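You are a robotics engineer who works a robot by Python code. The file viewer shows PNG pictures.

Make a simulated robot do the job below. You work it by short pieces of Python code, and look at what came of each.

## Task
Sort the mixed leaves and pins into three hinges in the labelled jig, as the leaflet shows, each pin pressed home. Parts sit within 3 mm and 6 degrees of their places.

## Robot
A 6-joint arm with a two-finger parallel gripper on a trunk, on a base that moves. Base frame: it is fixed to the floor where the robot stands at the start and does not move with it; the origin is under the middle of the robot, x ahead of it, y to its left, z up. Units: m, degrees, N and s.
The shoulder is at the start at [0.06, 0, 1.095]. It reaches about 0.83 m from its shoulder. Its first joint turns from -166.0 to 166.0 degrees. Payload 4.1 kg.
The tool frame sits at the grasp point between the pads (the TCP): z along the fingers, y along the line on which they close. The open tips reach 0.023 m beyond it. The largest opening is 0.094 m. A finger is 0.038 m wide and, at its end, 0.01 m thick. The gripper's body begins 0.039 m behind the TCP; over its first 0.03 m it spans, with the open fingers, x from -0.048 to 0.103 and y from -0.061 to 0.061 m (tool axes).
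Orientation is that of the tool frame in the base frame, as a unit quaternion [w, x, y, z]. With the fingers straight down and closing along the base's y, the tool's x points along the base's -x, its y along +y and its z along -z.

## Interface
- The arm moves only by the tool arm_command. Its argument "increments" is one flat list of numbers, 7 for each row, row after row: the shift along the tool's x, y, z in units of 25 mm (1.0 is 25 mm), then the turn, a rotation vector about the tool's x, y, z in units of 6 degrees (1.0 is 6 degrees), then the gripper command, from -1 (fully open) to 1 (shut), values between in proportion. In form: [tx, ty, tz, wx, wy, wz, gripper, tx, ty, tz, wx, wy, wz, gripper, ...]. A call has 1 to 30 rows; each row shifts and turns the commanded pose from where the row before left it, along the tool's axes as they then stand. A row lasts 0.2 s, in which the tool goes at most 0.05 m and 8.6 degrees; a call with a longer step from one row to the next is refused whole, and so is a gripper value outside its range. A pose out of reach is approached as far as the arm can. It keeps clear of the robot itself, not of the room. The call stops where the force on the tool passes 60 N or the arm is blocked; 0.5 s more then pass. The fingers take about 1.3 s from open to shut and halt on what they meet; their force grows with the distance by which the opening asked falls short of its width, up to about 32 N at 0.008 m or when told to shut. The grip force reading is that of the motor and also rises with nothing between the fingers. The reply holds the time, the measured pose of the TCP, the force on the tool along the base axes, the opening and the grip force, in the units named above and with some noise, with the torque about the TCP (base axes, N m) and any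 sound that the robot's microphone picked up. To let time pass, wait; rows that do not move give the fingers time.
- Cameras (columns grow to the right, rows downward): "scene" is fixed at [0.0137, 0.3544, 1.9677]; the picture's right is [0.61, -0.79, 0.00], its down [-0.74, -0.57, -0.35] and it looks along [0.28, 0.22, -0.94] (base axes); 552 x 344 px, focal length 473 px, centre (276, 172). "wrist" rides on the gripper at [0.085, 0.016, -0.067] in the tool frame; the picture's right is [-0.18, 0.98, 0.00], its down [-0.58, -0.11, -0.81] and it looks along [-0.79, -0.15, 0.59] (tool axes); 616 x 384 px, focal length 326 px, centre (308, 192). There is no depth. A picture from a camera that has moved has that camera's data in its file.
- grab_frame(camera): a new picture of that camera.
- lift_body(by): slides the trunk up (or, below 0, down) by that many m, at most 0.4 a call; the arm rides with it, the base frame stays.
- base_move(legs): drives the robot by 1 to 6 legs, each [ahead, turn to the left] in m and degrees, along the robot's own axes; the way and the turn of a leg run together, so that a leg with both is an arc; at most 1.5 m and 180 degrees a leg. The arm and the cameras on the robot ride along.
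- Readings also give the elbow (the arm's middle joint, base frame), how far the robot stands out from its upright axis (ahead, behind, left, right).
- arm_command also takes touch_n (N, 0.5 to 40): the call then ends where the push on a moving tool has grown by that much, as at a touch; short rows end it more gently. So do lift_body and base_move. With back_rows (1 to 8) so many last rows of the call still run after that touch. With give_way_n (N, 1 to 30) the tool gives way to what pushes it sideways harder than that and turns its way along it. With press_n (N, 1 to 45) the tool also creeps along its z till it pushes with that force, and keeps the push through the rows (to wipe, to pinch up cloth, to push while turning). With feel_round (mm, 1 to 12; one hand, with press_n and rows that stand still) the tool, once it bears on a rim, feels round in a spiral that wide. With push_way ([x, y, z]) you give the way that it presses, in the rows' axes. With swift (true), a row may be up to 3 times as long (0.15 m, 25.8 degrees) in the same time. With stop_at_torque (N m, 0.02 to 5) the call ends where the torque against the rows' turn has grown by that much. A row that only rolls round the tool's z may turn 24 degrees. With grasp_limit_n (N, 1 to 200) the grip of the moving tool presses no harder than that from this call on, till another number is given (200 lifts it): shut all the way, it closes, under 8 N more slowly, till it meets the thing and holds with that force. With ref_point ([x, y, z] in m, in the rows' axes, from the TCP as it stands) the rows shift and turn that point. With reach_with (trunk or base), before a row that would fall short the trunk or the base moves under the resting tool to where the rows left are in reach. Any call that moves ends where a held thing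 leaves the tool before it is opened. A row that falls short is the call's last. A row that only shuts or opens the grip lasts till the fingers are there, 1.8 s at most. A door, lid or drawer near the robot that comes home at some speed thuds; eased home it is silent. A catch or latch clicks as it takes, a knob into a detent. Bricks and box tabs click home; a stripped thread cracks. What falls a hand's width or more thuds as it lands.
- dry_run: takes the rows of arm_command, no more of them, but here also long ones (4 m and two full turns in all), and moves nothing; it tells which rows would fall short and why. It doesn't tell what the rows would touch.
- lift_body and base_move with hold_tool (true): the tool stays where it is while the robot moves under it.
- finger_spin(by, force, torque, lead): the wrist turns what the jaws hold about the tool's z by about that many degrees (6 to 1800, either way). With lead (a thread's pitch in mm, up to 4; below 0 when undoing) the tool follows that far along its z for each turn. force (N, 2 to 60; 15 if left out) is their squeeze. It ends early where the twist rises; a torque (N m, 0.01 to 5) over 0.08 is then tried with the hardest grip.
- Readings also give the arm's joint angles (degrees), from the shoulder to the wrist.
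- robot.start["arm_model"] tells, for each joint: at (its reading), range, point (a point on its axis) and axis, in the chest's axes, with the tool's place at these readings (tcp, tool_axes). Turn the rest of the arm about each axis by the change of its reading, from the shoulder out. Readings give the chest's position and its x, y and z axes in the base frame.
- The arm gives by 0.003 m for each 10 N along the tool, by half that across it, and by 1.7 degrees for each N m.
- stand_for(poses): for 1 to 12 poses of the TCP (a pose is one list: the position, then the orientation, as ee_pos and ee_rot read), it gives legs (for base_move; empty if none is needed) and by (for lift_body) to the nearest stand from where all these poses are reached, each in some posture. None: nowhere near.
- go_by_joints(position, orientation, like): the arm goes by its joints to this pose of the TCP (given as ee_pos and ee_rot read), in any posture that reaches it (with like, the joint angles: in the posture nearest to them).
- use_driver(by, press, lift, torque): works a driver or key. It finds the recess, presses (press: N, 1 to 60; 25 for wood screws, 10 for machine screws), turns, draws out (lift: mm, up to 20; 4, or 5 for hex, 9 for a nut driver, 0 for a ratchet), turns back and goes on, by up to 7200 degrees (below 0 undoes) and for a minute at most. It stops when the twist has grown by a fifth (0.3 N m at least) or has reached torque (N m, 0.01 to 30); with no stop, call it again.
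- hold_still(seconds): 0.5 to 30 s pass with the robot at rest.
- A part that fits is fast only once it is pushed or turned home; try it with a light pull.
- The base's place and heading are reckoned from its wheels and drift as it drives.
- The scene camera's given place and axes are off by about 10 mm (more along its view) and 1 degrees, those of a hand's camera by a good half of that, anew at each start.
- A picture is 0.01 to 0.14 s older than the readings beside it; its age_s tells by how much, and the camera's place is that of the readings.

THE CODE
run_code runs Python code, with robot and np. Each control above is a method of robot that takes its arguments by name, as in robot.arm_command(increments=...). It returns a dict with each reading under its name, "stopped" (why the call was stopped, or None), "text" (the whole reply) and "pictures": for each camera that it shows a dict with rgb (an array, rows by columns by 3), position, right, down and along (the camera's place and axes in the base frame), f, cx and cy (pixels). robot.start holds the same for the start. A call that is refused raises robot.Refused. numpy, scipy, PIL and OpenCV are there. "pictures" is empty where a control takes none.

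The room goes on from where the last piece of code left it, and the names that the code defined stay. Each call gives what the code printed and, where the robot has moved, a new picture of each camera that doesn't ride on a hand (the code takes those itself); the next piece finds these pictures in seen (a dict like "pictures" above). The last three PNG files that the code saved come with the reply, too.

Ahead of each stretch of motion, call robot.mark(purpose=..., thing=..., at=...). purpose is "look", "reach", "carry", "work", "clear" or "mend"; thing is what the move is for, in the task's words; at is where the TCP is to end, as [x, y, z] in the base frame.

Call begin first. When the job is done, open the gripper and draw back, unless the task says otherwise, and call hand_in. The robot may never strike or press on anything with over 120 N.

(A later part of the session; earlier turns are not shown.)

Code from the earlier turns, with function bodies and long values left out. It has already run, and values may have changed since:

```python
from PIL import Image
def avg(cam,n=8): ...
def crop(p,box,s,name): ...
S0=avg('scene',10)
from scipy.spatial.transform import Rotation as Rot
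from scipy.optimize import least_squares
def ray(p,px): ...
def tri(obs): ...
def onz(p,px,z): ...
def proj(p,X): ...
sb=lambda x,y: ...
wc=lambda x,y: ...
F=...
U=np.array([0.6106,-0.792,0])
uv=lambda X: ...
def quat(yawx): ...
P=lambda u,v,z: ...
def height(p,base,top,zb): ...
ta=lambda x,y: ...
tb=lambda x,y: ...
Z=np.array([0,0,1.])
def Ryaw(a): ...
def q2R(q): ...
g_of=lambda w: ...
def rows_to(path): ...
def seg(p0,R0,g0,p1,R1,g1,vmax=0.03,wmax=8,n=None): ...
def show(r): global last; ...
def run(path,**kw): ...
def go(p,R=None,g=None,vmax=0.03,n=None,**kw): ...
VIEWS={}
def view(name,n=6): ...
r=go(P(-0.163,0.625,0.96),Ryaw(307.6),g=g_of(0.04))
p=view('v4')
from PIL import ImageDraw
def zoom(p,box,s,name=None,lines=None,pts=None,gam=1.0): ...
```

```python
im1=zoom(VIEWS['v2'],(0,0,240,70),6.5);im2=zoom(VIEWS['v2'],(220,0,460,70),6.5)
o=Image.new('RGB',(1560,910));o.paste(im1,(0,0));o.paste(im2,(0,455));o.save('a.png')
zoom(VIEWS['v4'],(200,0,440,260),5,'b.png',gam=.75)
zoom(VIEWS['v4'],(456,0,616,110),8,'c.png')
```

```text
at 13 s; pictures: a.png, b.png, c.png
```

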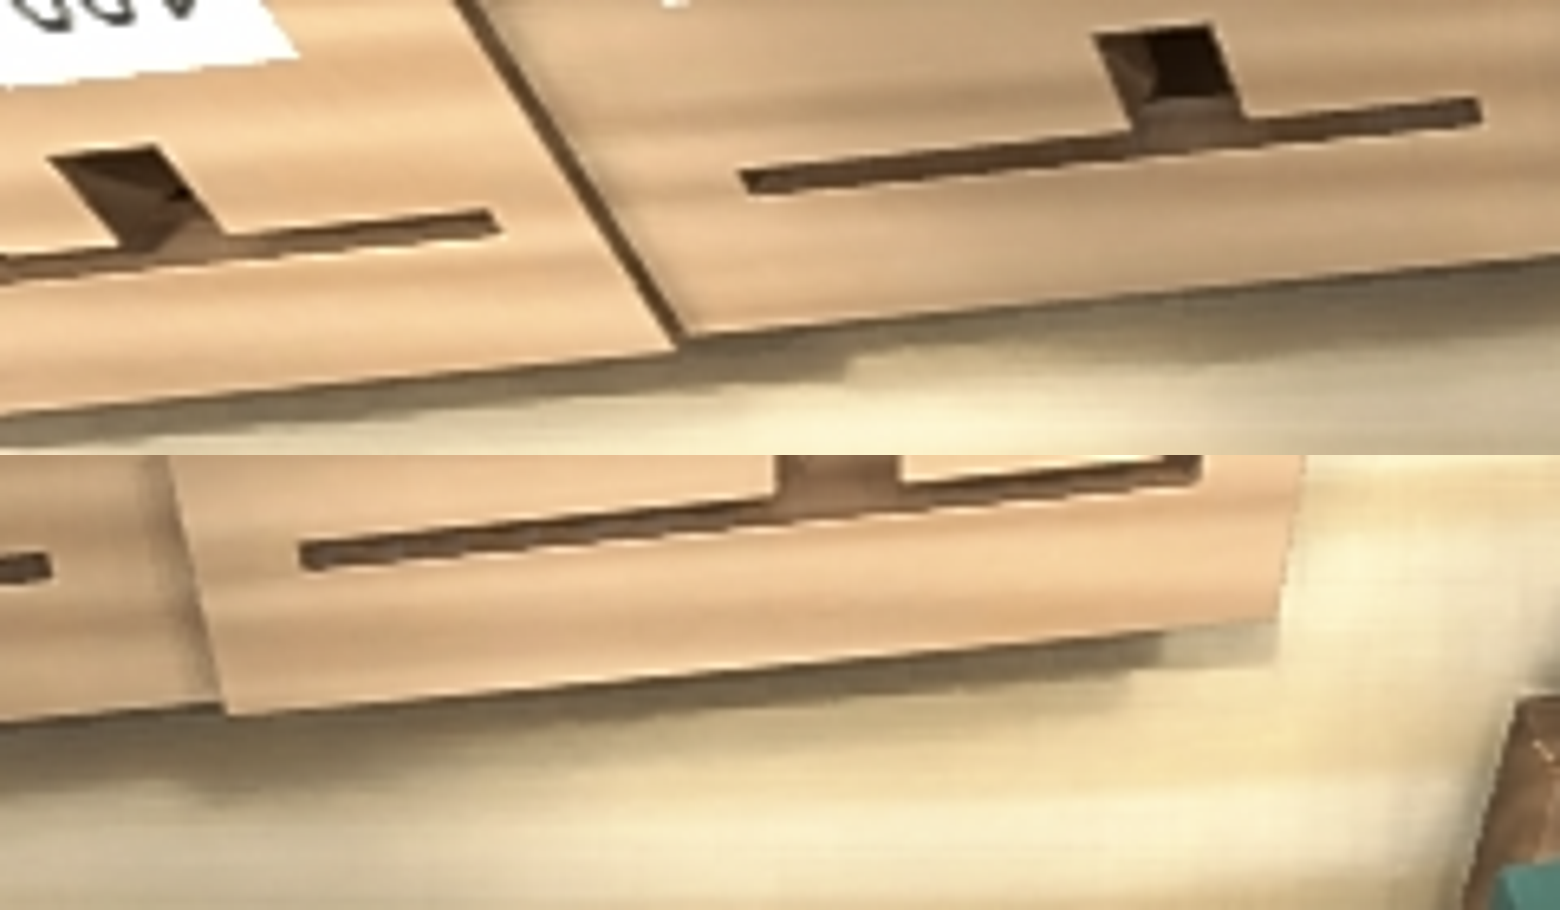

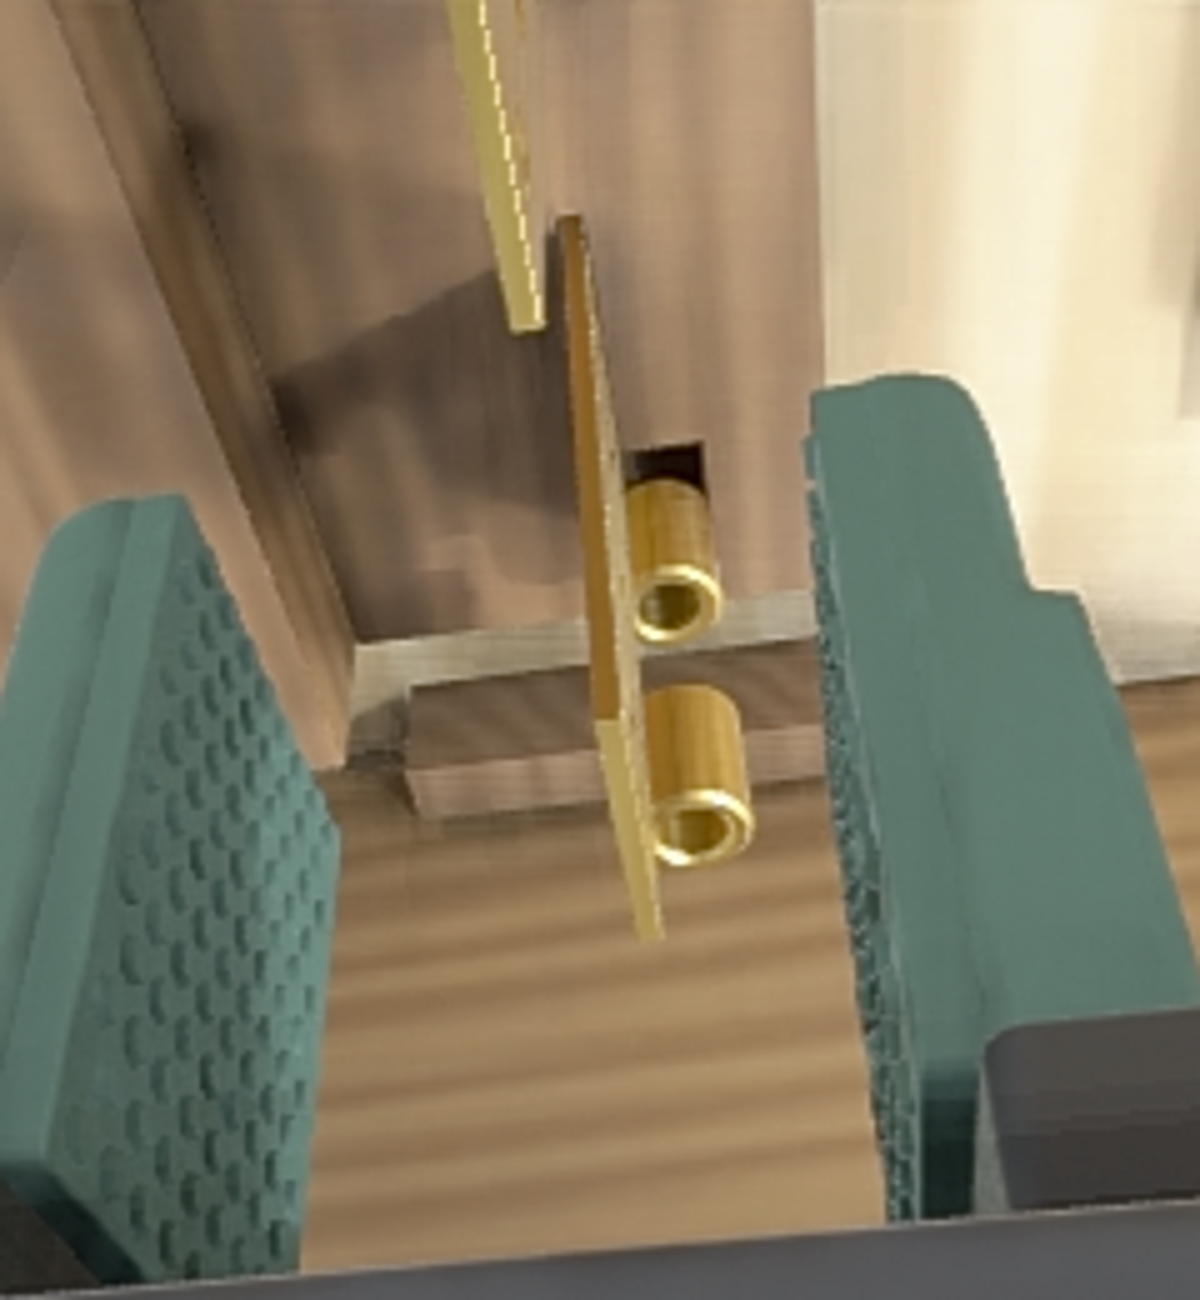

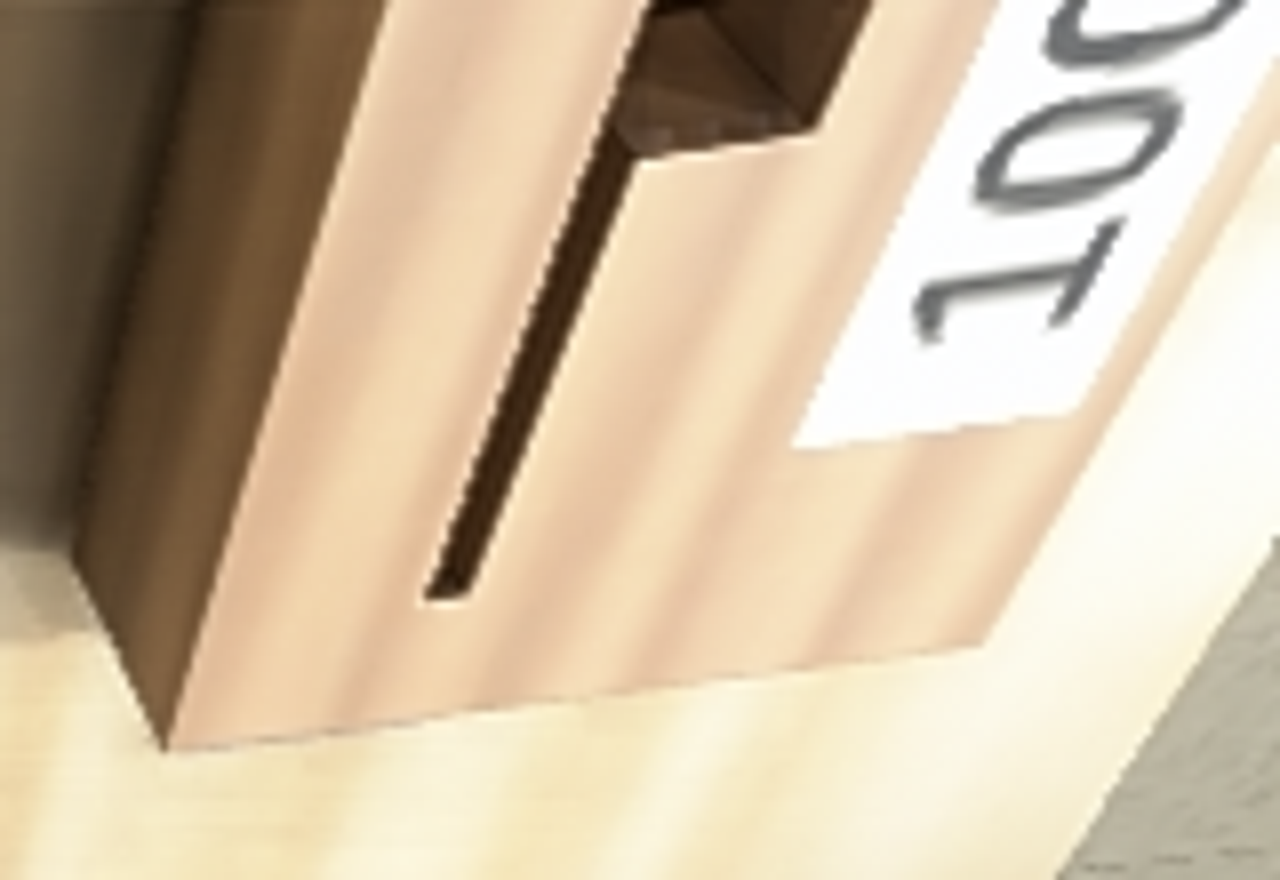

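```python
OBS={}
def add(v,box,s,d):
    for k,(x,y) in d.items(): OBS.setdefault(v,{})[k]=np.array([box[0]+x/s,box[1]+y/s])
add('v1',(195,40),6,dict(z_lab_fl=(1040,231),z_lab_bl=(1109,297),z_lab_br=(752,571),z_lab_fr=(683,519),b80_lab_fl=(546,620),b80_lab_bl=(612,663),b80_lab_br=(372,853),b80_lab_fr=(307,815),
b100_lab_fl=(209,906),b100_lab_bl=(271,937),b100_lab_br=(98,1075),z_slot_l=(1225,332),z_slot_r=(798,638),b80_slot_l=(696,702),b80_slot_r=(436,886),b100_slot_l=(364,956),b100_slot_r=(147,1108),
z_pk_fl=(1027,407),z_pk_fr=(970,453),z_pk_bl=(1065,442),b80_pk_fl=(574,736),b80_pk_fr=(533,767),b100_pk_fl=(252,993),b100_pk_fr=(224,1013),z_blk_bl=(1337,347),z_blk_fl=(1127,130),z_blk_br=(806,708),b100_blk_bl=(445,960),
L2_k3=(1190,1068),L2_k2=(1171,952),L2_k1=(1150,843),L2_top_out=(1342,1016),L3_k2=(955,1175),L3_k1=(939,1040),L3_top_out=(1093,1189),L4_k1=(755,1072),L4_k2=(757,1195),L5_k1=(676,1150),L5_k2=(670,1248),L6_k1=(527,1195),
L2_h1=(1245,862),L2_h2=(1264,932),L2_h3=(1295,993),L3_h1=(1004,987),L3_h2=(1016,1072),L3_h3=(1045,1154)))
add('v2',(210,70),7,dict(L2_k3=(572,692),L2_k2=(573,523),L2_k1=(578,376),L2_top_out=(829,706),L2_h1=(718,455),L2_h2=(721,549),L2_h3=(754,650),L1_k1=(1291,431),L1_k2=(1339,629),L1_top_out=(1042,793),L1_top_in=(1307,776),L1_h1=(1113,459),L1_h2=(1133,578),L1_h3=(1116,711),
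L3_k1=(126,521),L3_k2=(85,724),L3_top_out=(358,808),L3_top_in=(105,824),L3_h1=(276,471),L3_h2=(260,595),L3_h3=(276,733),L1_pk_fl=(1317,286),L1_pk_fr=(1218,291),rack_fl_top=(1435,178),rack_fl_bot=(1404,85),rack_back_l=(1346,833),p80_base=(819,779)))
add('v2',(0,0),6.5,dict(b100_lab_bl=(299,56),b100_pk_fl=(158,144),b100_pk_fr=(46,157),b100_slot_l=(496,220),b100_blk_bl=(676,349),b80_slot_r=(744,183),b80_slot_l=(1480,109),b80_pk_fl=(1212,22),b80_pk_fr=(1090,35)))
add('v2',(220,-70),6.5,dict(z_slot_r=(301,557),z_slot_l=(1201,467),z_blk_br=(228,716),z_blk_bl=(1278,617),z_pk_bl=(900,483)))
add('v2',(0,0),2.5,dict(L6_k1=(203,353),L6_k2=(166,420),L6_k3=(121,497),L6_top_out=(10,497)))
add('v3',(180,10),7,dict(L2_k3=(174,557),L2_k2=(233,353),L2_k1=(282,183),L2_top_out=(486,787),L2_h1=(421,410),L2_h2=(401,521),L2_h3=(414,664),L1_k1=(1034,786),L1_k2=(1056,1019),L1_top_out=(720,1030),L1_top_in=(985,1156),L1_h1=(850,706),L1_h2=(856,849),L1_h3=(818,984),L1_pk_fl=(1097,660),L1_pk_fr=(1017,603),rack_fl_top=(1268,630),rack_fl_bot=(1253,520),rack_back_l=(735,1235),p80_base=(231,880)))
add('v3',(0,0),2.5,dict(z_blk_bl=(1060,72),L3_top_out=(385,206),L3_top_in=(210,120),L3_h1=(387,16),L3_h2=(357,69),L3_h3=(348,143),L3_k2=(202,62),p100_base=(147,160)))
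add('v4',(200,0),5,dict(L2_top_out=(528,331),L1_top_out=(607,720),L1_top_in=(652,940),L1_k1=(677,603),L1_k2=(702,828),L1_pk_fr=(704,441)))
add('v4',(456,0),8,dict(z_slot_l=(445,598),z_pk_fl=(818,130),z_pk_bl=(637,160),z_lab_bl=(790,450),z_lab_fl=(1072,413),z_blk_bl=(166,750),z_blk_fl=(985,645)))
add('v4',(0,0),2.5,dict(p80_base=(438,92)))
add('S',(265,130),8,{k:a for k,(a,b) in F.items() if 'lab' in k or 'slot' in k})
add('S',(265,130),8,dict(L2_k3=(512,355),L2_top_out=(393,340),L3_top_out=(615,341),L3_k2=(740,348),L5_k2=(1068,378),L1_k2=(166,365),L1_top_out=(312,325),L1_top_in=(190,325),L4_k3=(984,332),L4_k2=(953,380),L4_top_out=(842,317),L5_top_out=(1200,347),L5_top_in=(1100,347),L6_k3=(1327,331),L6_k2=(1288,381),L6_k1=(1245,421),L6_top_out=(1472,353),p80_base=(386,184),p100_base=(758,184),pz_base=(1128,182)))
FING=[('n',-1,0.0937,(412/2.5,276/2.5)),('n',1,0.0937,(1127/2.5,162/2.5)),('n',-1,0.0405,(200+182/5,494/5)),('n',1,0.0405,(200+812/5,393/5)),('f',-1,0.0937,(522/2.5,437/2.5)),('f',-1,0.0405,(200+340/5,828/5))]
def orth(M):
    u,s,vt=np.linalg.svd(M);return u@vt
camR=lambda p:orth(np.c_[p['right'],p['down'],p['along']])
M0R=orth(np.mean([q2R(p['r']['ee_rot']).T@camR(p) for p in VIEWS.values()],0));M0t=np.array([0.085,0.016,-0.0675])
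def toolpose(p,mode):
    R=camR(p)@M0R.T
    if mode=='cam': return p['position']-R@M0t,R
    if mode=='ee': return np.array(p['r']['ee_pos']),R
    if mode=='cmd': return p['cmd_p'],R
rv=lambda w:Rot.from_rotvec(w).as_matrix()
def pj(t,R,X,f=326.,c=(308,192)):
    d=(np.atleast_2d(X)-t)@R;return np.c_[c[0]+f*d[:,0]/d[:,2],c[1]+f*d[:,1]/d[:,2]]
def BA(mode,sp=0.0005,sr=0.05,verbose=True,usef=True):
    vs=[v for v in OBS if v!='S']
    cnt={}
    for v in OBS:
        for k in OBS[v]:cnt[k]=cnt.get(k,0)+1
    ks=[k for k in cnt if cnt[k]>1];ki={k:i for i,k in enumerate(ks)}
    X0=np.array([tri([(S0 if v=='S' else VIEWS[v],OBS[v][k]) for v in OBS if k in OBS[v]])[0] for k in ks])
    TP={v:toolpose(VIEWS[v],mode) for v in vs};SR=camR(S0)
    idx={v:np.array([ki[k] for k in OBS[v] if k in ki]) for v in OBS};ob={v:np.array([OBS[v][k] for k in OBS[v] if k in ki]) for v in OBS}
    nv=len(vs)
    def unpack(x): return x[:6],x[6:12],x[12:17],x[17:17+6*nv].reshape(-1,6),x[17+6*nv:].reshape(-1,3)
    def res(x,det=False):
        m,s,fg,dv,X=unpack(x);Mt=M0t+m[:3];MR=M0R@rv(m[3:]);out={}
        for v,d in zip(vs,dv):
            t,R=TP[v];t=t+d[:3];R=rv(d[3:])@R
            out[v]=(pj(t+R@Mt,R@MR,X[idx[v]])-ob[v]).ravel()/0.35
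        out['S']=(pj(S0['position']+s[:3],SR@rv(s[3:]),X[idx['S']],472.6,(276,172))-ob['S']).ravel()/0.35
        fp=np.array([[fg[0] if a=='n' else fg[1],sg*(w/2+fg[3]),fg[2]] for a,sg,w,_ in FING])
        out['F']=(pj(Mt,MR,fp)-np.array([f[3] for f in FING])).ravel()/(0.5 if usef else 50)
        out['pr']=np.r_[m[:3]/.006,m[3:]/.012,s[:3]/.02,s[3:]/.03,(fg-[.017,-.017,.023,0,0])/[.004,.004,.002,.001,1],(dv[:,:3]/sp).ravel(),(dv[:,3:]/np.radians(sr)).ravel()]
        return out if det else np.concatenate(list(out.values()))
    x0=np.r_[np.zeros(12),[.017,-.017,.023,0,0],np.zeros(6*nv),X0.ravel()]
    so=least_squares(res,x0,loss='soft_l1',f_scale=2,x_scale=0.001)
    m,s,fg,dv,X=unpack(so.x);o=res(so.x,True)
    if verbose:
        print(mode,'cost',round(so.cost,1),{k:round(float(np.sqrt(np.mean(v**2))),2) for k,v in o.items()})
        print(' mount',(m[:3]*1000).round(2),np.degrees(m[3:]).round(2),'scene',(s[:3]*1000).round(1),np.degrees(s[3:]).round(2),'fing',(fg*1000).round(1))
        for v,d in zip(vs,dv):print('  ',v,(uv(d[:3])*1000).round(2),np.degrees(d[3:]).round(2))
    return dict(Mt=M0t+m[:3],MR=M0R@rv(m[3:]),X=dict(zip(ks,X)),dv=dict(zip(vs,dv)),s=s,o=o,mode=mode,idx=idx,ks=ks)
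for mode in('cam','ee','cmd'): B=BA(mode,sp=0.0003)
```

```text
cam cost 77.9 {'v1': 0.94, 'v2': 0.56, 'v3': 0.53, 'v4': 0.5, 'S': 0.56, 'F': 1.11, 'pr': 0.65}
 mount [-1.68 -0.11  0.51] [-0.12 -0.23 -0.09] scene [-13.1  -7.   12.5] [0.27 0.97 1.13] fing [ 19.  -16.9  23.1   0.7  -0. ]
   v1 [-0.2  0.1 -0.3] [0.   0.05 0.04]
   v2 [0.3 0.2 0.4] [ 0.01 -0.02 -0.03]
   v3 [-0.3 -0.1  0.4] [ 0.02 -0.02  0.04]
   v4 [ 0.3 -0.2 -0.4] [-0.01  0.01 -0.02]
ee cost 77.8 {'v1': 0.93, 'v2': 0.58, 'v3': 0.52, 'v4': 0.51, 'S': 0.55, 'F': 1.04, 'pr': 0.72}
 mount [-0.93 -0.08  0.48] [-0.16 -0.26 -0.04] scene [-15.2  -8.2  15.1] [0.33 0.99 1.18] fing [ 19.7 -16.1  23.    0.7  -0. ]
   v1 [-0.1  0.  -0.2] [-0.01  0.03  0.01]
   v2 [-0.2 -0.1  0.9] [ 0.04  0.01 -0.01]
   v3 [ 0.   0.4 -0.2] [ 0.01 -0.06  0.02]
   v4 [ 0.2 -0.4 -0.1] [-0.01  0.01 -0.  ]
cmd cost 83.7 {'v1': 0.97, 'v2': 0.56, 'v3': 0.49, 'v4': 0.51, 'S': 0.55, 'F': 1.06, 'pr': 0.91}
 mount [-3.12 -0.12  0.4 ] [-0.1  -0.27 -0.07] scene [-16.2  -4.3  10.4] [0.38 1.17 1.11] fing [ 17.8 -18.   22.8   0.6   0. ]
   v1 [-0.5  0.   0. ] [0.01 0.01 0.03]
   v2 [ 0.6 -0.2 -0.5] [-0.03  0.03 -0.02]
   v3 [0.2 0.9 0.2] [ 0.02 -0.08  0.02]
   v4 [-0.1 -0.6  0.2] [-0.01  0.04  0.  ]
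at 13 s; pictures: none, as the robot has not moved
```

```python
def pj2(t,R,X,f,k1,c):
    d=(np.atleast_2d(X)-t)@R;n=d[:,:2]/d[:,2:];r2=(n**2).sum(1,keepdims=True);return np.array(c)+f*n*(1+k1*r2)
def BA(mode,sp=0.0005,sr=0.05,verbose=True,intr=True,skip=()):
    vs=[v for v in OBS if v!='S' and v not in skip]
    cnt={}
    for v in vs+['S']:
        for k in OBS[v]:cnt[k]=cnt.get(k,0)+1
    ks=[k for k in cnt if cnt[k]>1];ki={k:i for i,k in enumerate(ks)}
    X0=np.array([tri([(S0 if v=='S' else VIEWS[v],OBS[v][k]) for v in vs+['S'] if k in OBS[v]])[0] for k in ks])
    TP={v:toolpose(VIEWS[v],mode) for v in vs};SR=camR(S0)
    idx={v:np.array([ki[k] for k in OBS[v] if k in ki]) for v in vs+['S']};ob={v:np.array([OBS[v][k] for k in OBS[v] if k in ki]) for v in vs+['S']}
    nv=len(vs)
    def unpack(x): return x[:6],x[6:12],x[12:16],x[16:22],x[22:22+6*nv].reshape(-1,6),x[22+6*nv:].reshape(-1,3)
    def res(x,det=False):
        m,s,fg,it,dv,X=unpack(x);Mt=M0t+m[:3];MR=M0R@rv(m[3:]);out={};K=(326*(1+it[0]),it[1],(308+326*it[2],192+326*it[3]))
        for v,d in zip(vs,dv):
            t,R=TP[v];t=t+d[:3];R=rv(d[3:])@R
            out[v]=(pj2(t+R@Mt,R@MR,X[idx[v]],*K)-ob[v]).ravel()/0.3
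        out['S']=(pj2(S0['position']+s[:3],SR@rv(s[3:]),X[idx['S']],472.6*(1+it[4]),it[5],(276,172))-ob['S']).ravel()/0.3
        fp=np.array([[fg[0] if a=='n' else fg[1],sg*(w/2+fg[3]),fg[2]] for a,sg,w,_ in FING])
        out['F']=(pj2(Mt,MR,fp,*K)-np.array([f[3] for f in FING])).ravel()/0.5
        out['pr']=np.r_[m[:3]/.006,m[3:]/.012,s[:3]/.02,s[3:]/.03,(fg-[.018,-.018,.023,0])/[.004,.004,.002,.001],it/np.array([.01,.03,.005,.005,.01,.03])/(1 if intr else 1e-3),(dv[:,:3]/sp).ravel(),(dv[:,3:]/np.radians(sr)).ravel()]
        return out if det else np.concatenate(list(out.values()))
    x0=np.r_[np.zeros(12),[.018,-.018,.023,0],np.zeros(6+6*nv),X0.ravel()]
    so=least_squares(res,x0,loss='soft_l1',f_scale=2,x_scale=0.001)
    m,s,fg,it,dv,X=unpack(so.x);o=res(so.x,True)
    if verbose:
        print(mode,'cost',round(so.cost,1),{k:round(float(np.sqrt(np.mean(v**2))),2) for k,v in o.items()})
        print(' mount',(m[:3]*1000).round(2),np.degrees(m[3:]).round(2),'scene',(s[:3]*1000).round(1),np.degrees(s[3:]).round(2),'fing',(fg*1000).round(1),'intr',it.round(4))
        for v,d in zip(vs,dv):print('  ',v,(uv(d[:3])*1000).round(2),np.degrees(d[3:]).round(2))
    return dict(Mt=M0t+m[:3],MR=M0R@rv(m[3:]),X=dict(zip(ks,X)),dv=dict(zip(vs,dv)),s=s,o=o,mode=mode,idx=idx,ks=ks,it=it,K=(326*(1+it[0]),it[1],(308+326*it[2],192+326*it[3])))
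for mode in('cam','ee'): 
    B=BA(mode,sp=0.0005)
B=BA('ee',intr=False)
for v in B['idx']:
    for i,e in zip(B['idx'][v],B['o'][v].reshape(-1,2)):
        if np.linalg.norm(e)>2.2:print(v,B['ks'][i],(e*.3).round(2))
for k in sorted(B['X']):print(k,(uv(B['X'][k])*1000).round(1))
```

```text
cam cost 92.8 {'v1': 1.09, 'v2': 0.64, 'v3': 0.59, 'v4': 0.58, 'S': 0.64, 'F': 1.03, 'pr': 0.54}
 mount [-1.25  0.11  0.69] [-0.06 -0.42 -0.09] scene [-14.8  -5.    8.4] [0.36 1.1  1.19] fing [ 19.8 -16.1  23.    0.7] intr [-0.0027  0.0007 -0.0011 -0.0013 -0.0068 -0.0038]
   v1 [-0.4  0.1 -0.6] [-0.01  0.02  0.01]
   v2 [0.4 0.4 0.5] [ 0.02  0.01 -0.02]
   v3 [-0.4 -0.2  0.5] [ 0.01 -0.03  0.04]
   v4 [ 0.4 -0.3 -0.5] [-0.01  0.01 -0.01]
ee cost 92.1 {'v1': 1.07, 'v2': 0.64, 'v3': 0.59, 'v4': 0.59, 'S': 0.64, 'F': 0.98, 'pr': 0.58}
 mount [-0.65  0.14  0.79] [-0.13 -0.4  -0.05] scene [-16.4  -5.8  10.6] [0.39 1.13 1.24] fing [ 20.4 -15.4  23.    0.7] intr [-0.0039  0.0011 -0.0001 -0.001  -0.0077  0.    ]
   v1 [-0.1  0.  -0.4] [-0.01  0.02  0.  ]
   v2 [-0.2 -0.1  1.1] [ 0.02  0.02 -0.01]
   v3 [-0.1  0.5 -0.3] [ 0.01 -0.05  0.03]
   v4 [ 0.4 -0.4 -0.1] [-0.01  0.01 -0.01]
ee cost 93.2 {'v1': 1.1, 'v2': 0.65, 'v3': 0.58, 'v4': 0.59, 'S': 0.63, 'F': 1.0, 'pr': 0.57}
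 mount [-0.73  0.03  0.56] [-0.17 -0.32 -0.03] scene [-16.3  -8.   15.1] [0.36 1.04 1.23] fing [ 20.  -15.9  23.    0.7] intr [-0.  0.  0.  0. -0.  0.]
   v1 [-0.1  0.1 -0.2] [-0.01  0.01  0.01]
   v2 [-0.2 -0.1  1.1] [ 0.03  0.02 -0.02]
   v3 [ 0.   0.5 -0.4] [ 0.   -0.05  0.03]
   v4 [ 0.4 -0.5 -0.2] [-0.01  0.01 -0.01]
v1 b80_pk_fl [-0.7  -0.12]
v1 b80_pk_fr [-0.79 -0.11]
v1 b100_pk_fr [-0.81  0.02]
v1 z_blk_br [1.55 0.28]
v1 b100_blk_bl [0.73 0.09]
v1 L3_k2 [ 1.01 -0.04]
v1 L3_k1 [0.61 0.4 ]
L1_h1 [-205.1  623.4  855.4]
L1_h2 [-205.2  622.   881.4]
L1_h3 [-200.   621.5  906.1]
L1_k1 [-230.2  618.3  857.4]
L1_k2 [-230.5  617.1  897.5]
L1_pk_fl [-237.9  613.1  832.6]
L1_pk_fr [-223.2  612.3  832.7]
L1_top_in [-223.9  622.9  918. ]
L1_top_out [-188.6  622.4  918.5]
L2_h1 [-145.6  623.2  848. ]
L2_h2 [-146.   623.2  868.1]
L2_h3 [-150.4  623.8  887.7]
L2_k1 [-123.9  617.9  832.3]
L2_k2 [-124.   617.8  865.1]
L2_k3 [-124.3  618.2  897.6]
L2_top_out [-160.4  624.6  898.5]
L3_h1 [-79.3 610.7 856.1]
L3_h2 [-79.2 612.2 880.5]
L3_h3 [-84.6 612.7 906.1]
L3_k1 [-55.8 613.6 860.7]
L3_k2 [-53.1 619.4 896.4]
L3_top_in [-61.9 613.1 919.6]
L3_top_out [-96.5 613.3 919.4]
L4_k2 [ 16.1 614.7 876.6]
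L5_k2 [ 51.1 613.2 880.5]
L6_k1 [120.2 612.3 837.6]
L6_k2 [120.2 612.4 877.8]
L6_k3 [120.5 612.4 918.4]
L6_top_out [162.1 605.4 919.7]
b100_blk_bl [ 28.9 514.5 836.9]
b100_lab_bl [ 51.1 473.8 836.7]
b100_lab_br [141.2 471.3 839.4]
b100_lab_fl [ 49.  453.3 837.9]
b100_pk_fl [ 72.4 479.9 841.2]
b100_pk_fr [ 89.7 480.7 839. ]
b100_slot_l [ 40.6 495.1 837.7]
b100_slot_r [148.4 491.8 839.3]
b80_lab_bl [-84.6 475.9 832.6]
b80_lab_br [  6.3 473.7 834.7]
b80_lab_fl [-86.6 455.5 834.2]
b80_lab_fr [  4.8 453.6 834.3]
b80_pk_fl [-59.  484.4 832.2]
b80_pk_fr [-43.4 484.4 831.8]
b80_slot_l [-88.7 497.3 834.1]
b80_slot_r [  9.3 496.3 832.3]
p100_base [-36.  689.2 862.1]
p80_base [-156.3  695.1  857. ]
rack_back_l [-249.2  714.6  861.6]
rack_fl_bot [-252.6  595.7  809.5]
rack_fl_top [-253.5  596.7  830.8]
z_blk_bl [-242.   519.6  836.6]
z_blk_br [-106.5  517.7  836.1]
z_blk_fl [-243.6  454.7  836.5]
z_lab_bl [-220.9  478.4  837.1]
z_lab_br [-129.4  476.3  837.9]
z_lab_fl [-221.5  458.4  837.1]
z_lab_fr [-131.3  455.5  838.8]
z_pk_bl [-194.3  498.3  837.2]
z_pk_fl [-194.7  486.4  837. ]
z_slot_l [-230.2  500.6  836.8]
z_slot_r [-120.5  498.8  836.2]
at 13 s; pictures: none, as the robot has not moved
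```

```python
from scipy.ndimage import map_coordinates
U=U/np.linalg.norm(U);V=np.array([-U[1],U[0],0]);Q=np.array([U,V,Z])  # base->uvz
def rz(a): a=np.radians(a);return np.array([[np.cos(a),-np.sin(a),0],[np.sin(a),np.cos(a),0],[0,0,1.]])
rd=lambda w:rv(np.radians(w))
PR={};SG={}
def par(k,v,s): PR[k]=np.array(v,float);SG[k]=(np.array(v,float),np.array(s,float)*np.ones(len(v)))
par('mount',list((B['Mt']-M0t)*1000)+list(np.degrees(Rot.from_matrix(M0R.T@B['MR']).as_rotvec())),[4,4,4,.5,.5,.5])
par('fing',[20,-16,23,.7],[2,2,1,1])
par('jig',[-51.2,496.8,833,0,0,-1.1],[3,3,3,.05,.05,1])
# pitch,dz100,a80,b80,a100,b100,pocket half,pocket front,slot half
par('jd',[135,4,37,61,43,67,7.7,13,1.7],1.5)
# label: centre x, half len, back y, front y ; block: left x, back y, front y
par('jl',[11,45.5,-21.5,-41.5,-55.5,19,-46],2)
par('ld',[2.5,7,36,42,6.5,.4],[.3,.3,.5,.5,.7,.3]) # t,R,W80,W100,inner,gap
LE={'L1':(100,2),'L2':(80,3),'L3':(100,2),'L4':(100,3),'L5':(80,2),'L6':(100,3)}
for k,(u,v,f) in dict(L1=(-230.2,619,0),L2=(-124,618,0),L3=(-54,618,180),L4=(16,615,0),L5=(51,614,0),L6=(120.2,612.4,180)).items(): par(k,[u,v,818.3,0,0,-1.1+f],[3,3,2,1,.5,2])
def T6(a): return a[:3],rd([a[3],a[4],0])@rz(a[5])
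def leafgeo(k,P_):
    H,n=LE[k];t,R,W8,W10,gi,gap=P_['ld'];W=W8 if H==80 else W10;s=-1 if n==3 else 1
    kn=[(i*H/5+(gap if i>0 else 0),(i+1)*H/5-(gap if i<4 else 0)) for i in(range(0,5,2) if n==3 else (1,3))]
    return H,n,t,R,W,gi,s,kn
def leafpts(k,P_):
    H,n,t,R,W,gi,s,kn=leafgeo(k,P_)
    d={'top_out':[s*W,R-t/2,H],'top_in':[s*gi,R-t/2,H],'bot_out':[s*W,R-t/2,0],'bot_in':[s*gi,R-t/2,0]}
    for i,(a,b) in enumerate(kn):d['k%d'%(i+1)]=[0,0,b]
    return d
def jigst(st,P_):
    pit,dz,a8,b8,a10,b10,pw,pf,sw=P_['jd'];i={'z':-1,'b80':0,'b100':1}[st]
    return (i*pit,0 if i==0 else dz)+((a8,b8) if i==0 else (a10,b10))+(pw,pf,sw)
def jigpts(st,P_):
    x,z,a,b,pw,pf,sw=jigst(st,P_);lc,lh,lb,lf,bl,bb,bf=P_['jl'];pit=P_['jd'][0]
    d=dict(slot_l=(-a,0),slot_r=(b,0),pk_fl=(-pw,-pf),pk_fr=(pw,-pf),pk_bl=(-pw,-sw),pk_br=(pw,-sw),lab_fl=(lc-lh,lf),lab_fr=(lc+lh,lf),lab_bl=(lc-lh,lb),lab_br=(lc+lh,lb),blk_bl=(bl,bb),blk_fl=(bl,bf),blk_br=(bl+pit,bb),blk_fr=(bl+pit,bf),
      s_lb=(-a,sw),s_lf=(-a,-sw),s_rb=(b,sw),s_rf=(b,-sw))
    return {k:np.array([x+p[0],p[1],z+(0.2 if 'lab' in k else 0)]) for k,p in d.items()}
def campose(v,P_):
    if v=='S':
        a=P_['S'];return Q@S0['position']*1000+a[:3],Q@camR(S0)@rd(a[3:]),472.6,(276,172)
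    t,R=tool(v,P_);m=P_['mount'];return t+R@(M0t*1000+m[:3]),R@M0R@rd(m[3:]),326.,(308,192)
TP0={}
def tool(v,P_):
    if v not in TP0:
        t,R=toolpose(VIEWS[v],'ee');t2,_=toolpose(VIEWS[v],'cam');TP0[v]=(Q@(t+t2)/2*1000,Q@R)
    t,R=TP0[v];a=P_[v];return t+a[:3],rd(a[3:])@R
par('S',list(Q@B['s'][:3]*1000)+list(np.degrees(B['s'][3:])),[20,20,20,2,2,2])
def regview(v): par(v,np.zeros(6),[.6,.6,.6,.05,.05,.05])
for v in VIEWS: regview(v)
# state of each object in each view: key of PR, prefixed 'h:' if held (pose in the tool frame)
STATE={v:{k:k for k in LE} for v in list(VIEWS)+['S']}
def objpose(v,k,P_):
    if k=='jig': return T6(P_['jig'])
    key=STATE[v][k]
    if key.startswith('h'):
        t,R=tool(v,P_);a,A=T6(P_[key]);R=R@np.diag([1,-1,-1.]);return t+R@a,R@A
    return T6(P_[key])
def pjv(v,X,P_):
    t,R,f,c=campose(v,P_);return pj(t,R,X,f,c)
def featlocal(k,P_):
    o,n=k.split('_',1)
    if o in LE:
        d=leafpts(o,P_);return (o,np.array(d[n],float)) if n in d else None
    if o in('z','b80','b100'): return 'jig',jigpts(o,P_)[n]
    if o in PINS:
        d=pinpts(o,P_);return (o,np.array(d[n],float)) if n in d else None
PINS={}
def edges(o,P_,camloc=None):
    # list of (a,b) local segments
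    E=[]
    if o=='jig':
        for st in('z','b80','b100'):
            d=jigpts(st,P_)
            for a,b in [('s_lb','s_rb'),('s_lf','pk_bl'),('pk_br','s_rf'),('s_lb','s_lf'),('s_rb','s_rf'),('pk_bl','pk_fl'),('pk_fl','pk_fr'),('pk_fr','pk_br'),('lab_fl','lab_fr'),('lab_fr','lab_br'),('lab_br','lab_bl'),('lab_bl','lab_fl')]:E.append((d[a],d[b]))
    elif o in LE:
        H,n,t,R,W,gi,s,kn=leafgeo(o,P_)
        for y in(R-t,R):
            E+=[((s*W,y,H),(s*(gi+1),y,H)),((s*W,y,0),(s*W,y,H)),((s*W,y,0),(s*(gi+1),y,0))]
        E+=[((s*W,R-t,H),(s*W,R,H))]
        if n==2:
            for y in(R-t,R):E+=[((s*gi,y,kn[1][1]+1),(s*gi,y,H)),((s*gi,y,0),(s*gi,y,kn[0][0]-1)),((s*gi,y,kn[0][1]+1),(s*gi,y,kn[1][0]-1))]
            E+=[((s*gi,R-t,H),(s*gi,R,H))]
        dd=np.hypot(*camloc[:2]);a0=np.arctan2(camloc[1],camloc[0]);da=np.arccos(min(1,R/dd))
        for z0,z1 in kn:
            for a in(a0-da,a0+da):E.append(((R*np.cos(a),R*np.sin(a),z0+.5),(R*np.cos(a),R*np.sin(a),z1-.7)))
    elif o in PINS: E=pinedges(o,P_,camloc)
    return np.array(E,float)
def solids(o,P_):
    if o=='jig':
        out=[]
        for st in('z','b80','b100'):
            d=jigpts(st,P_);out.append(('b',np.r_[d['blk_fl'][:2],-30],d['blk_br']))
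        return out
    if o in PINS: return pinsolids(o,P_)
    H,n,t,R,W,gi,s,kn=leafgeo(o,P_)
    return [('b',np.array([min(s*W,s*gi),R-t,0]),np.array([max(s*W,s*gi),R,H]))]+[('c',R,a,b) for a,b in kn]
def hit(c,X,so,m):
    D=X-c
    with np.errstate(all='ignore'):
        if so[0]=='b':
            t1=(so[1]-m-c)/D;t2=(so[2]+m-c)/D;lo=np.minimum(t1,t2).max(1);hi=np.maximum(t1,t2).min(1)
        else:
            R=so[1]+m;a=(D[:,:2]**2).sum(1);b=D[:,:2]@c[:2];q=b*b-a*(c[:2]@c[:2]-R*R);sq=np.sqrt(np.maximum(q,0))
            z1=(so[2]-m-c[2])/D[:,2];z2=(so[3]+m-c[2])/D[:,2]
            lo=np.maximum((-b-sq)/a,np.minimum(z1,z2));hi=np.where(q>0,np.minimum((-b+sq)/a,np.maximum(z1,z2)),-1)
    return (lo<hi)&(lo<1)&(hi>0)
def visible(v,o,X,P_):
    c=campose(v,P_)[0];ok=np.ones(len(X),bool)
    for k in ['jig']+list(STATE[v]):
        t,R=objpose(v,k,P_)
        for so in solids(k,P_): ok&=~hit((c-t)@R,(X-t)@R,so,-0.12 if k==o else 0.7)
    ok&=~hit(c,X,('b',np.array([-255,590,790.]),np.array([170,720,832.])),.7)
    px=pjv(v,X,P_);Wd,Hd=(552,344) if v=='S' else (616,384)
    ok&=(px[:,0]>3)&(px[:,0]<Wd-3)&(px[:,1]>3)&(px[:,1]<Hd-3)&((X-c)@campose(v,P_)[1][:,2]>10)
    if v!='S':
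        t,R=tool(v,P_);w=VIEWS[v]['r']['width']*500
        for s in(-1,1):
            for th,z1,xx in((11.5,24,21),(17,5,22),(24,-18,25)):
                ok&=~hit((c-t)@R,(X-t)@R,('b',np.array([-xx+2,min(s*w,s*(w+th)),-60]),np.array([xx,max(s*w,s*(w+th)),z1])),.3)
        ok&=px[:,1]<272-px[:,0]*0.083
    return ok
def measure(v,objs,P_,rng=1.5,thr=10,step=2.5):
    img=(S0 if v=='S' else VIEWS[v])['rgb'].astype(float);out={};c=campose(v,P_)[0]
    for o in objs:
        t,R=objpose(v,o,P_);E=edges(o,P_,(c-t)@R);ei=[];fr=[]
        Xa=E[:,0]@R.T+t;Xb=E[:,1]@R.T+t;pa=pjv(v,Xa,P_);pb=pjv(v,Xb,P_)
        for i in range(len(E)):
            L=min(np.linalg.norm(pb[i]-pa[i]),600)
            if L<3.5: continue
            n=max(1,int((L-2)/step));ei+=[i]*n;fr+=list((1.5+(np.arange(n)+.5)/n*(L-3))/L)
        if not ei: continue
        ei=np.array(ei);fr=np.array(fr);X=Xa[ei]+(Xb-Xa)[ei]*fr[:,None];ok=visible(v,o,X,P_)
        ei,fr,X=ei[ok],fr[ok],X[ok]
        if not len(X): continue
        px=pjv(v,X,P_);tg=pjv(v,X+(Xb-Xa)[ei]*1e-3,P_)-px;tg/=np.linalg.norm(tg,axis=1,keepdims=True);nr=np.c_[-tg[:,1],tg[:,0]]
        ss=np.arange(-rng-.5,rng+.51,.1);prof=0
        for dt in(-1,-.5,0,.5,1):
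            q=px[:,None]+nr[:,None]*ss[None,:,None]+tg[:,None]*dt-.5
            prof=prof+np.stack([map_coordinates(img[...,ch],[q[...,1],q[...,0]],order=1,mode='nearest') for ch in range(3)],-1)/5
        g=np.sqrt(((prof[:,10:]-prof[:,:-10])**2).mean(-1));sc=ss[5:-5];j=g.argmax(1);gm=g.max(1)
        wgt=np.clip(g-0.6*gm[:,None],0,None)*(np.abs(sc[None]-sc[j][:,None])<1);off=(wgt*sc).sum(1)/(wgt.sum(1)+1e-9)
        ok=(gm>thr)&(j>0)&(j<len(sc)-1)
        if ok.any(): out[o]=(ei[ok],fr[ok],(px+nr*off[:,None])[ok],nr[ok])
    return out
MEAS={}
def resid(P_,views,free,det=False):
    out={}
    for v in views:
        t,R,f,c=campose(v,P_);poses={}
        def op(o):
            if o not in poses:poses[o]=objpose(v,o,P_)
            return poses[o]
        Xs=[];ps=[]
        for k,px in OBS.get(v,{}).items():
            fl=featlocal(k,P_)
            if fl is None: continue
            a,A=op(fl[0]);Xs.append(a+A@fl[1]);ps.append(px)
        if Xs: out[v,'pt']=(pj(t,R,np.array(Xs),f,c)-ps).ravel()/0.4
        for o,(ei,fr,px,nr) in MEAS.get(v,{}).items():
            a,A=op(o);E=edges(o,P_,(t-a)@A);X=(E[ei,0]+(E[ei,1]-E[ei,0])*fr[:,None])@A.T+a
            out[v,o]=((pj(t,R,X,f,c)-px)*nr).sum(1)/(0.4 if o=='jig' else 0.5)
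    if 'mount' in free:
        fg=P_['fing'];m=P_['mount'];fp=np.array([[fg[0] if a=='n' else fg[1],sg*(w*500+fg[3]),fg[2]] for a,sg,w,_ in FING])
        out['F']=(pj(M0t*1000+m[:3],M0R@rd(m[3:]),fp)-np.array([f[3] for f in FING])).ravel()/0.5
    pr=np.concatenate([(P_[k]-SG[k][0])/SG[k][1] for k in free])
    if det: return out
    r=np.concatenate(list(out.values()));r=np.sign(r)*np.sqrt(2*np.log1p(r*r/2))
    return np.r_[r,pr]
def fit(views,free,verbose=True):
    n=[len(PR[k]) for k in free];sl=np.r_[0,np.cumsum(n)]
    def mk(x):
        P_=dict(PR)
        for i,k in enumerate(free):P_[k]=x[sl[i]:sl[i+1]]
        return P_
    so=least_squares(lambda x:resid(mk(x),views,free),np.concatenate([PR[k] for k in free]),x_scale=1.0,max_nfev=25,ftol=1e-5)
    PR.update(mk(so.x.copy()));sd=np.sqrt(np.diag(np.linalg.inv(so.jac.T@so.jac)))
    if verbose:
        print({k:(len(r),round(float(np.sqrt(np.median(r**2))),2)) for k,r in resid(PR,views,free,True).items()})
        for i,k in enumerate(free):print(k,PR[k].round(2),'+-',sd[sl[i]:sl[i+1]].round(2))
def wire(v,objs=None):
    Ls=[];c=campose(v,PR)[0]
    for o in objs or ['jig']+list(STATE[v]):
        t,R=objpose(v,o,PR);E=list(edges(o,PR,(c-t)@R))
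        if o in LE:
            H,n,th,Rk,W,gi,s,kn=leafgeo(o,PR);an=np.linspace(0,2*np.pi,25)
            for z in np.ravel(kn):
                C=np.c_[Rk*np.cos(an),Rk*np.sin(an),z+0*an];E+=[np.array([C[i],C[i+1]]) for i in range(24)]
        for a,b in E:
            n=max(2,int(np.linalg.norm(b-a)/1.5));X=(a+(b-a)*np.linspace(0,1,n)[:,None])@R.T+t
            ok=visible(v,o,X,PR);px=pjv(v,X,PR)
            Ls+=[(px[i],px[i+1]) for i in range(n-1) if ok[i] and ok[i+1]]
    return Ls
np.set_printoptions(suppress=True,linewidth=160)
for k in('z_blk_br','L3_k1','L3_k2'):OBS['v1'].pop(k)
vs=['v1','v2','v3','v4','S'];free=['mount','fing','jig','jd','jl','ld']+list(LE)+vs
import time;t0=time.time()
fit(vs,free,False)
for it in range(2):
    for v in vs[:-1]: MEAS[v]=measure(v,['jig']+list(LE),PR,rng=1.2)
    fit(vs,free,it==1)
print(time.time()-t0)
zoom(VIEWS['v2'],(0,0,440,220),3.6,'a.png',lines=wire('v2'))
zoom(VIEWS['v3'],(50,0,360,190),5,'b.png',lines=wire('v3'))
zoom(VIEWS['v4'],(260,0,616,200),4.5,'c.png',lines=wire('v4'))
```

```text
{('v1', 'pt'): (74, 0.63), ('v1', 'jig'): (283, 0.17), ('v1', 'L1'): (23, 0.16), ('v1', 'L2'): (46, 0.57), ('v1', 'L3'): (49, 0.52), ('v1', 'L4'): (27, 0.85), ('v1', 'L5'): (7, 0.19), ('v1', 'L6'): (1, 0.28), ('v2', 'pt'): (60, 0.46), ('v2', 'jig'): (274, 0.36), ('v2', 'L1'): (84, 0.36), ('v2', 'L2'): (57, 0.29), ('v2', 'L3'): (87, 0.47), ('v2', 'L4'): (15, 1.02), ('v2', 'L5'): (3, 0.61), ('v2', 'L6'): (58, 0.21), ('v3', 'pt'): (24, 0.77), ('v3', 'L1'): (91, 0.47), ('v3', 'L2'): (64, 0.4), ('v3', 'L3'): (136, 0.21), ('v3', 'L4'): (5, 0.35), ('v4', 'pt'): (24, 0.66), ('v4', 'jig'): (148, 0.17), ('v4', 'L1'): (124, 0.38), ('v4', 'L2'): (46, 0.49), ('S', 'pt'): (68, 0.45), 'F': (12, 0.28)}
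mount [-1.31 -0.12  0.82 -0.11 -0.28  0.02] +- [0.64 0.24 0.73 0.06 0.09 0.08]
fing [ 19.55 -16.42  23.21   0.66] +- [0.66 0.8  0.73 0.21]
jig [-51.95 497.4  833.28  -0.03  -0.03  -1.09] +- [0.54 0.53 0.74 0.05 0.04 0.11]
jd [135.32   4.    37.01  60.14  43.09  66.15   7.42  13.26   1.69] +- [0.34 0.08 0.25 0.29 0.18 0.28 0.07 0.07 0.02]
jl [ 12.23  45.57 -21.62 -42.12 -55.38  18.8  -45.73] +- [0.13 0.15 0.07 0.11 0.21 0.16 0.26]
ld [ 2.65  7.11 36.3  42.02  7.    1.02] +- [0.04 0.05 0.13 0.14 0.1  0.17]
L1 [-230.59  620.22  818.02    1.68   -0.28   -0.62] +- [0.46 0.44 0.69 0.09 0.11 0.15]
L2 [-124.64  617.14  818.45   -0.63   -0.09   -1.65] +- [0.52 0.54 0.69 0.24 0.15 0.22]
L3 [-54.74 616.13 819.12  -1.52  -0.15 178.5 ] +- [0.6  0.65 0.71 0.3  0.1  0.26]
L4 [ 15.3  614.79 817.72  -0.04  -0.13  -1.87] +- [0.9  0.99 0.93 0.54 0.33 0.82]
L5 [ 48.78 614.12 818.01   1.21   0.19  -0.64] +- [1.15 1.21 1.   0.74 0.46 0.97]
L6 [118.39 612.49 819.27  -0.    -0.02 179.12] +- [1.14 0.99 0.83 0.31 0.36 0.33]
v1 [ 0.13  0.31 -0.57  0.02  0.05  0.01] +- [0.49 0.47 0.41 0.05 0.04 0.04]
v2 [-0.06 -0.05  0.86 -0.   -0.03 -0.03] +- [0.34 0.36 0.33 0.05 0.04 0.03]
v3 [-0.17  0.11  0.12  0.    0.   -0.  ] +- [0.37 0.35 0.34 0.05 0.04 0.04]
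v4 [ 0.39 -0.34 -0.5   0.02  0.02  0.02] +- [0.45 0.42 0.36 0.05 0.05 0.04]
S [-2.28 -5.14 15.03 -0.22  0.98  1.17] +- [8.18 9.25 4.32 0.46 0.41 0.13]
35.41773056983948
at 13 s; pictures: a.png, b.png, c.png
```

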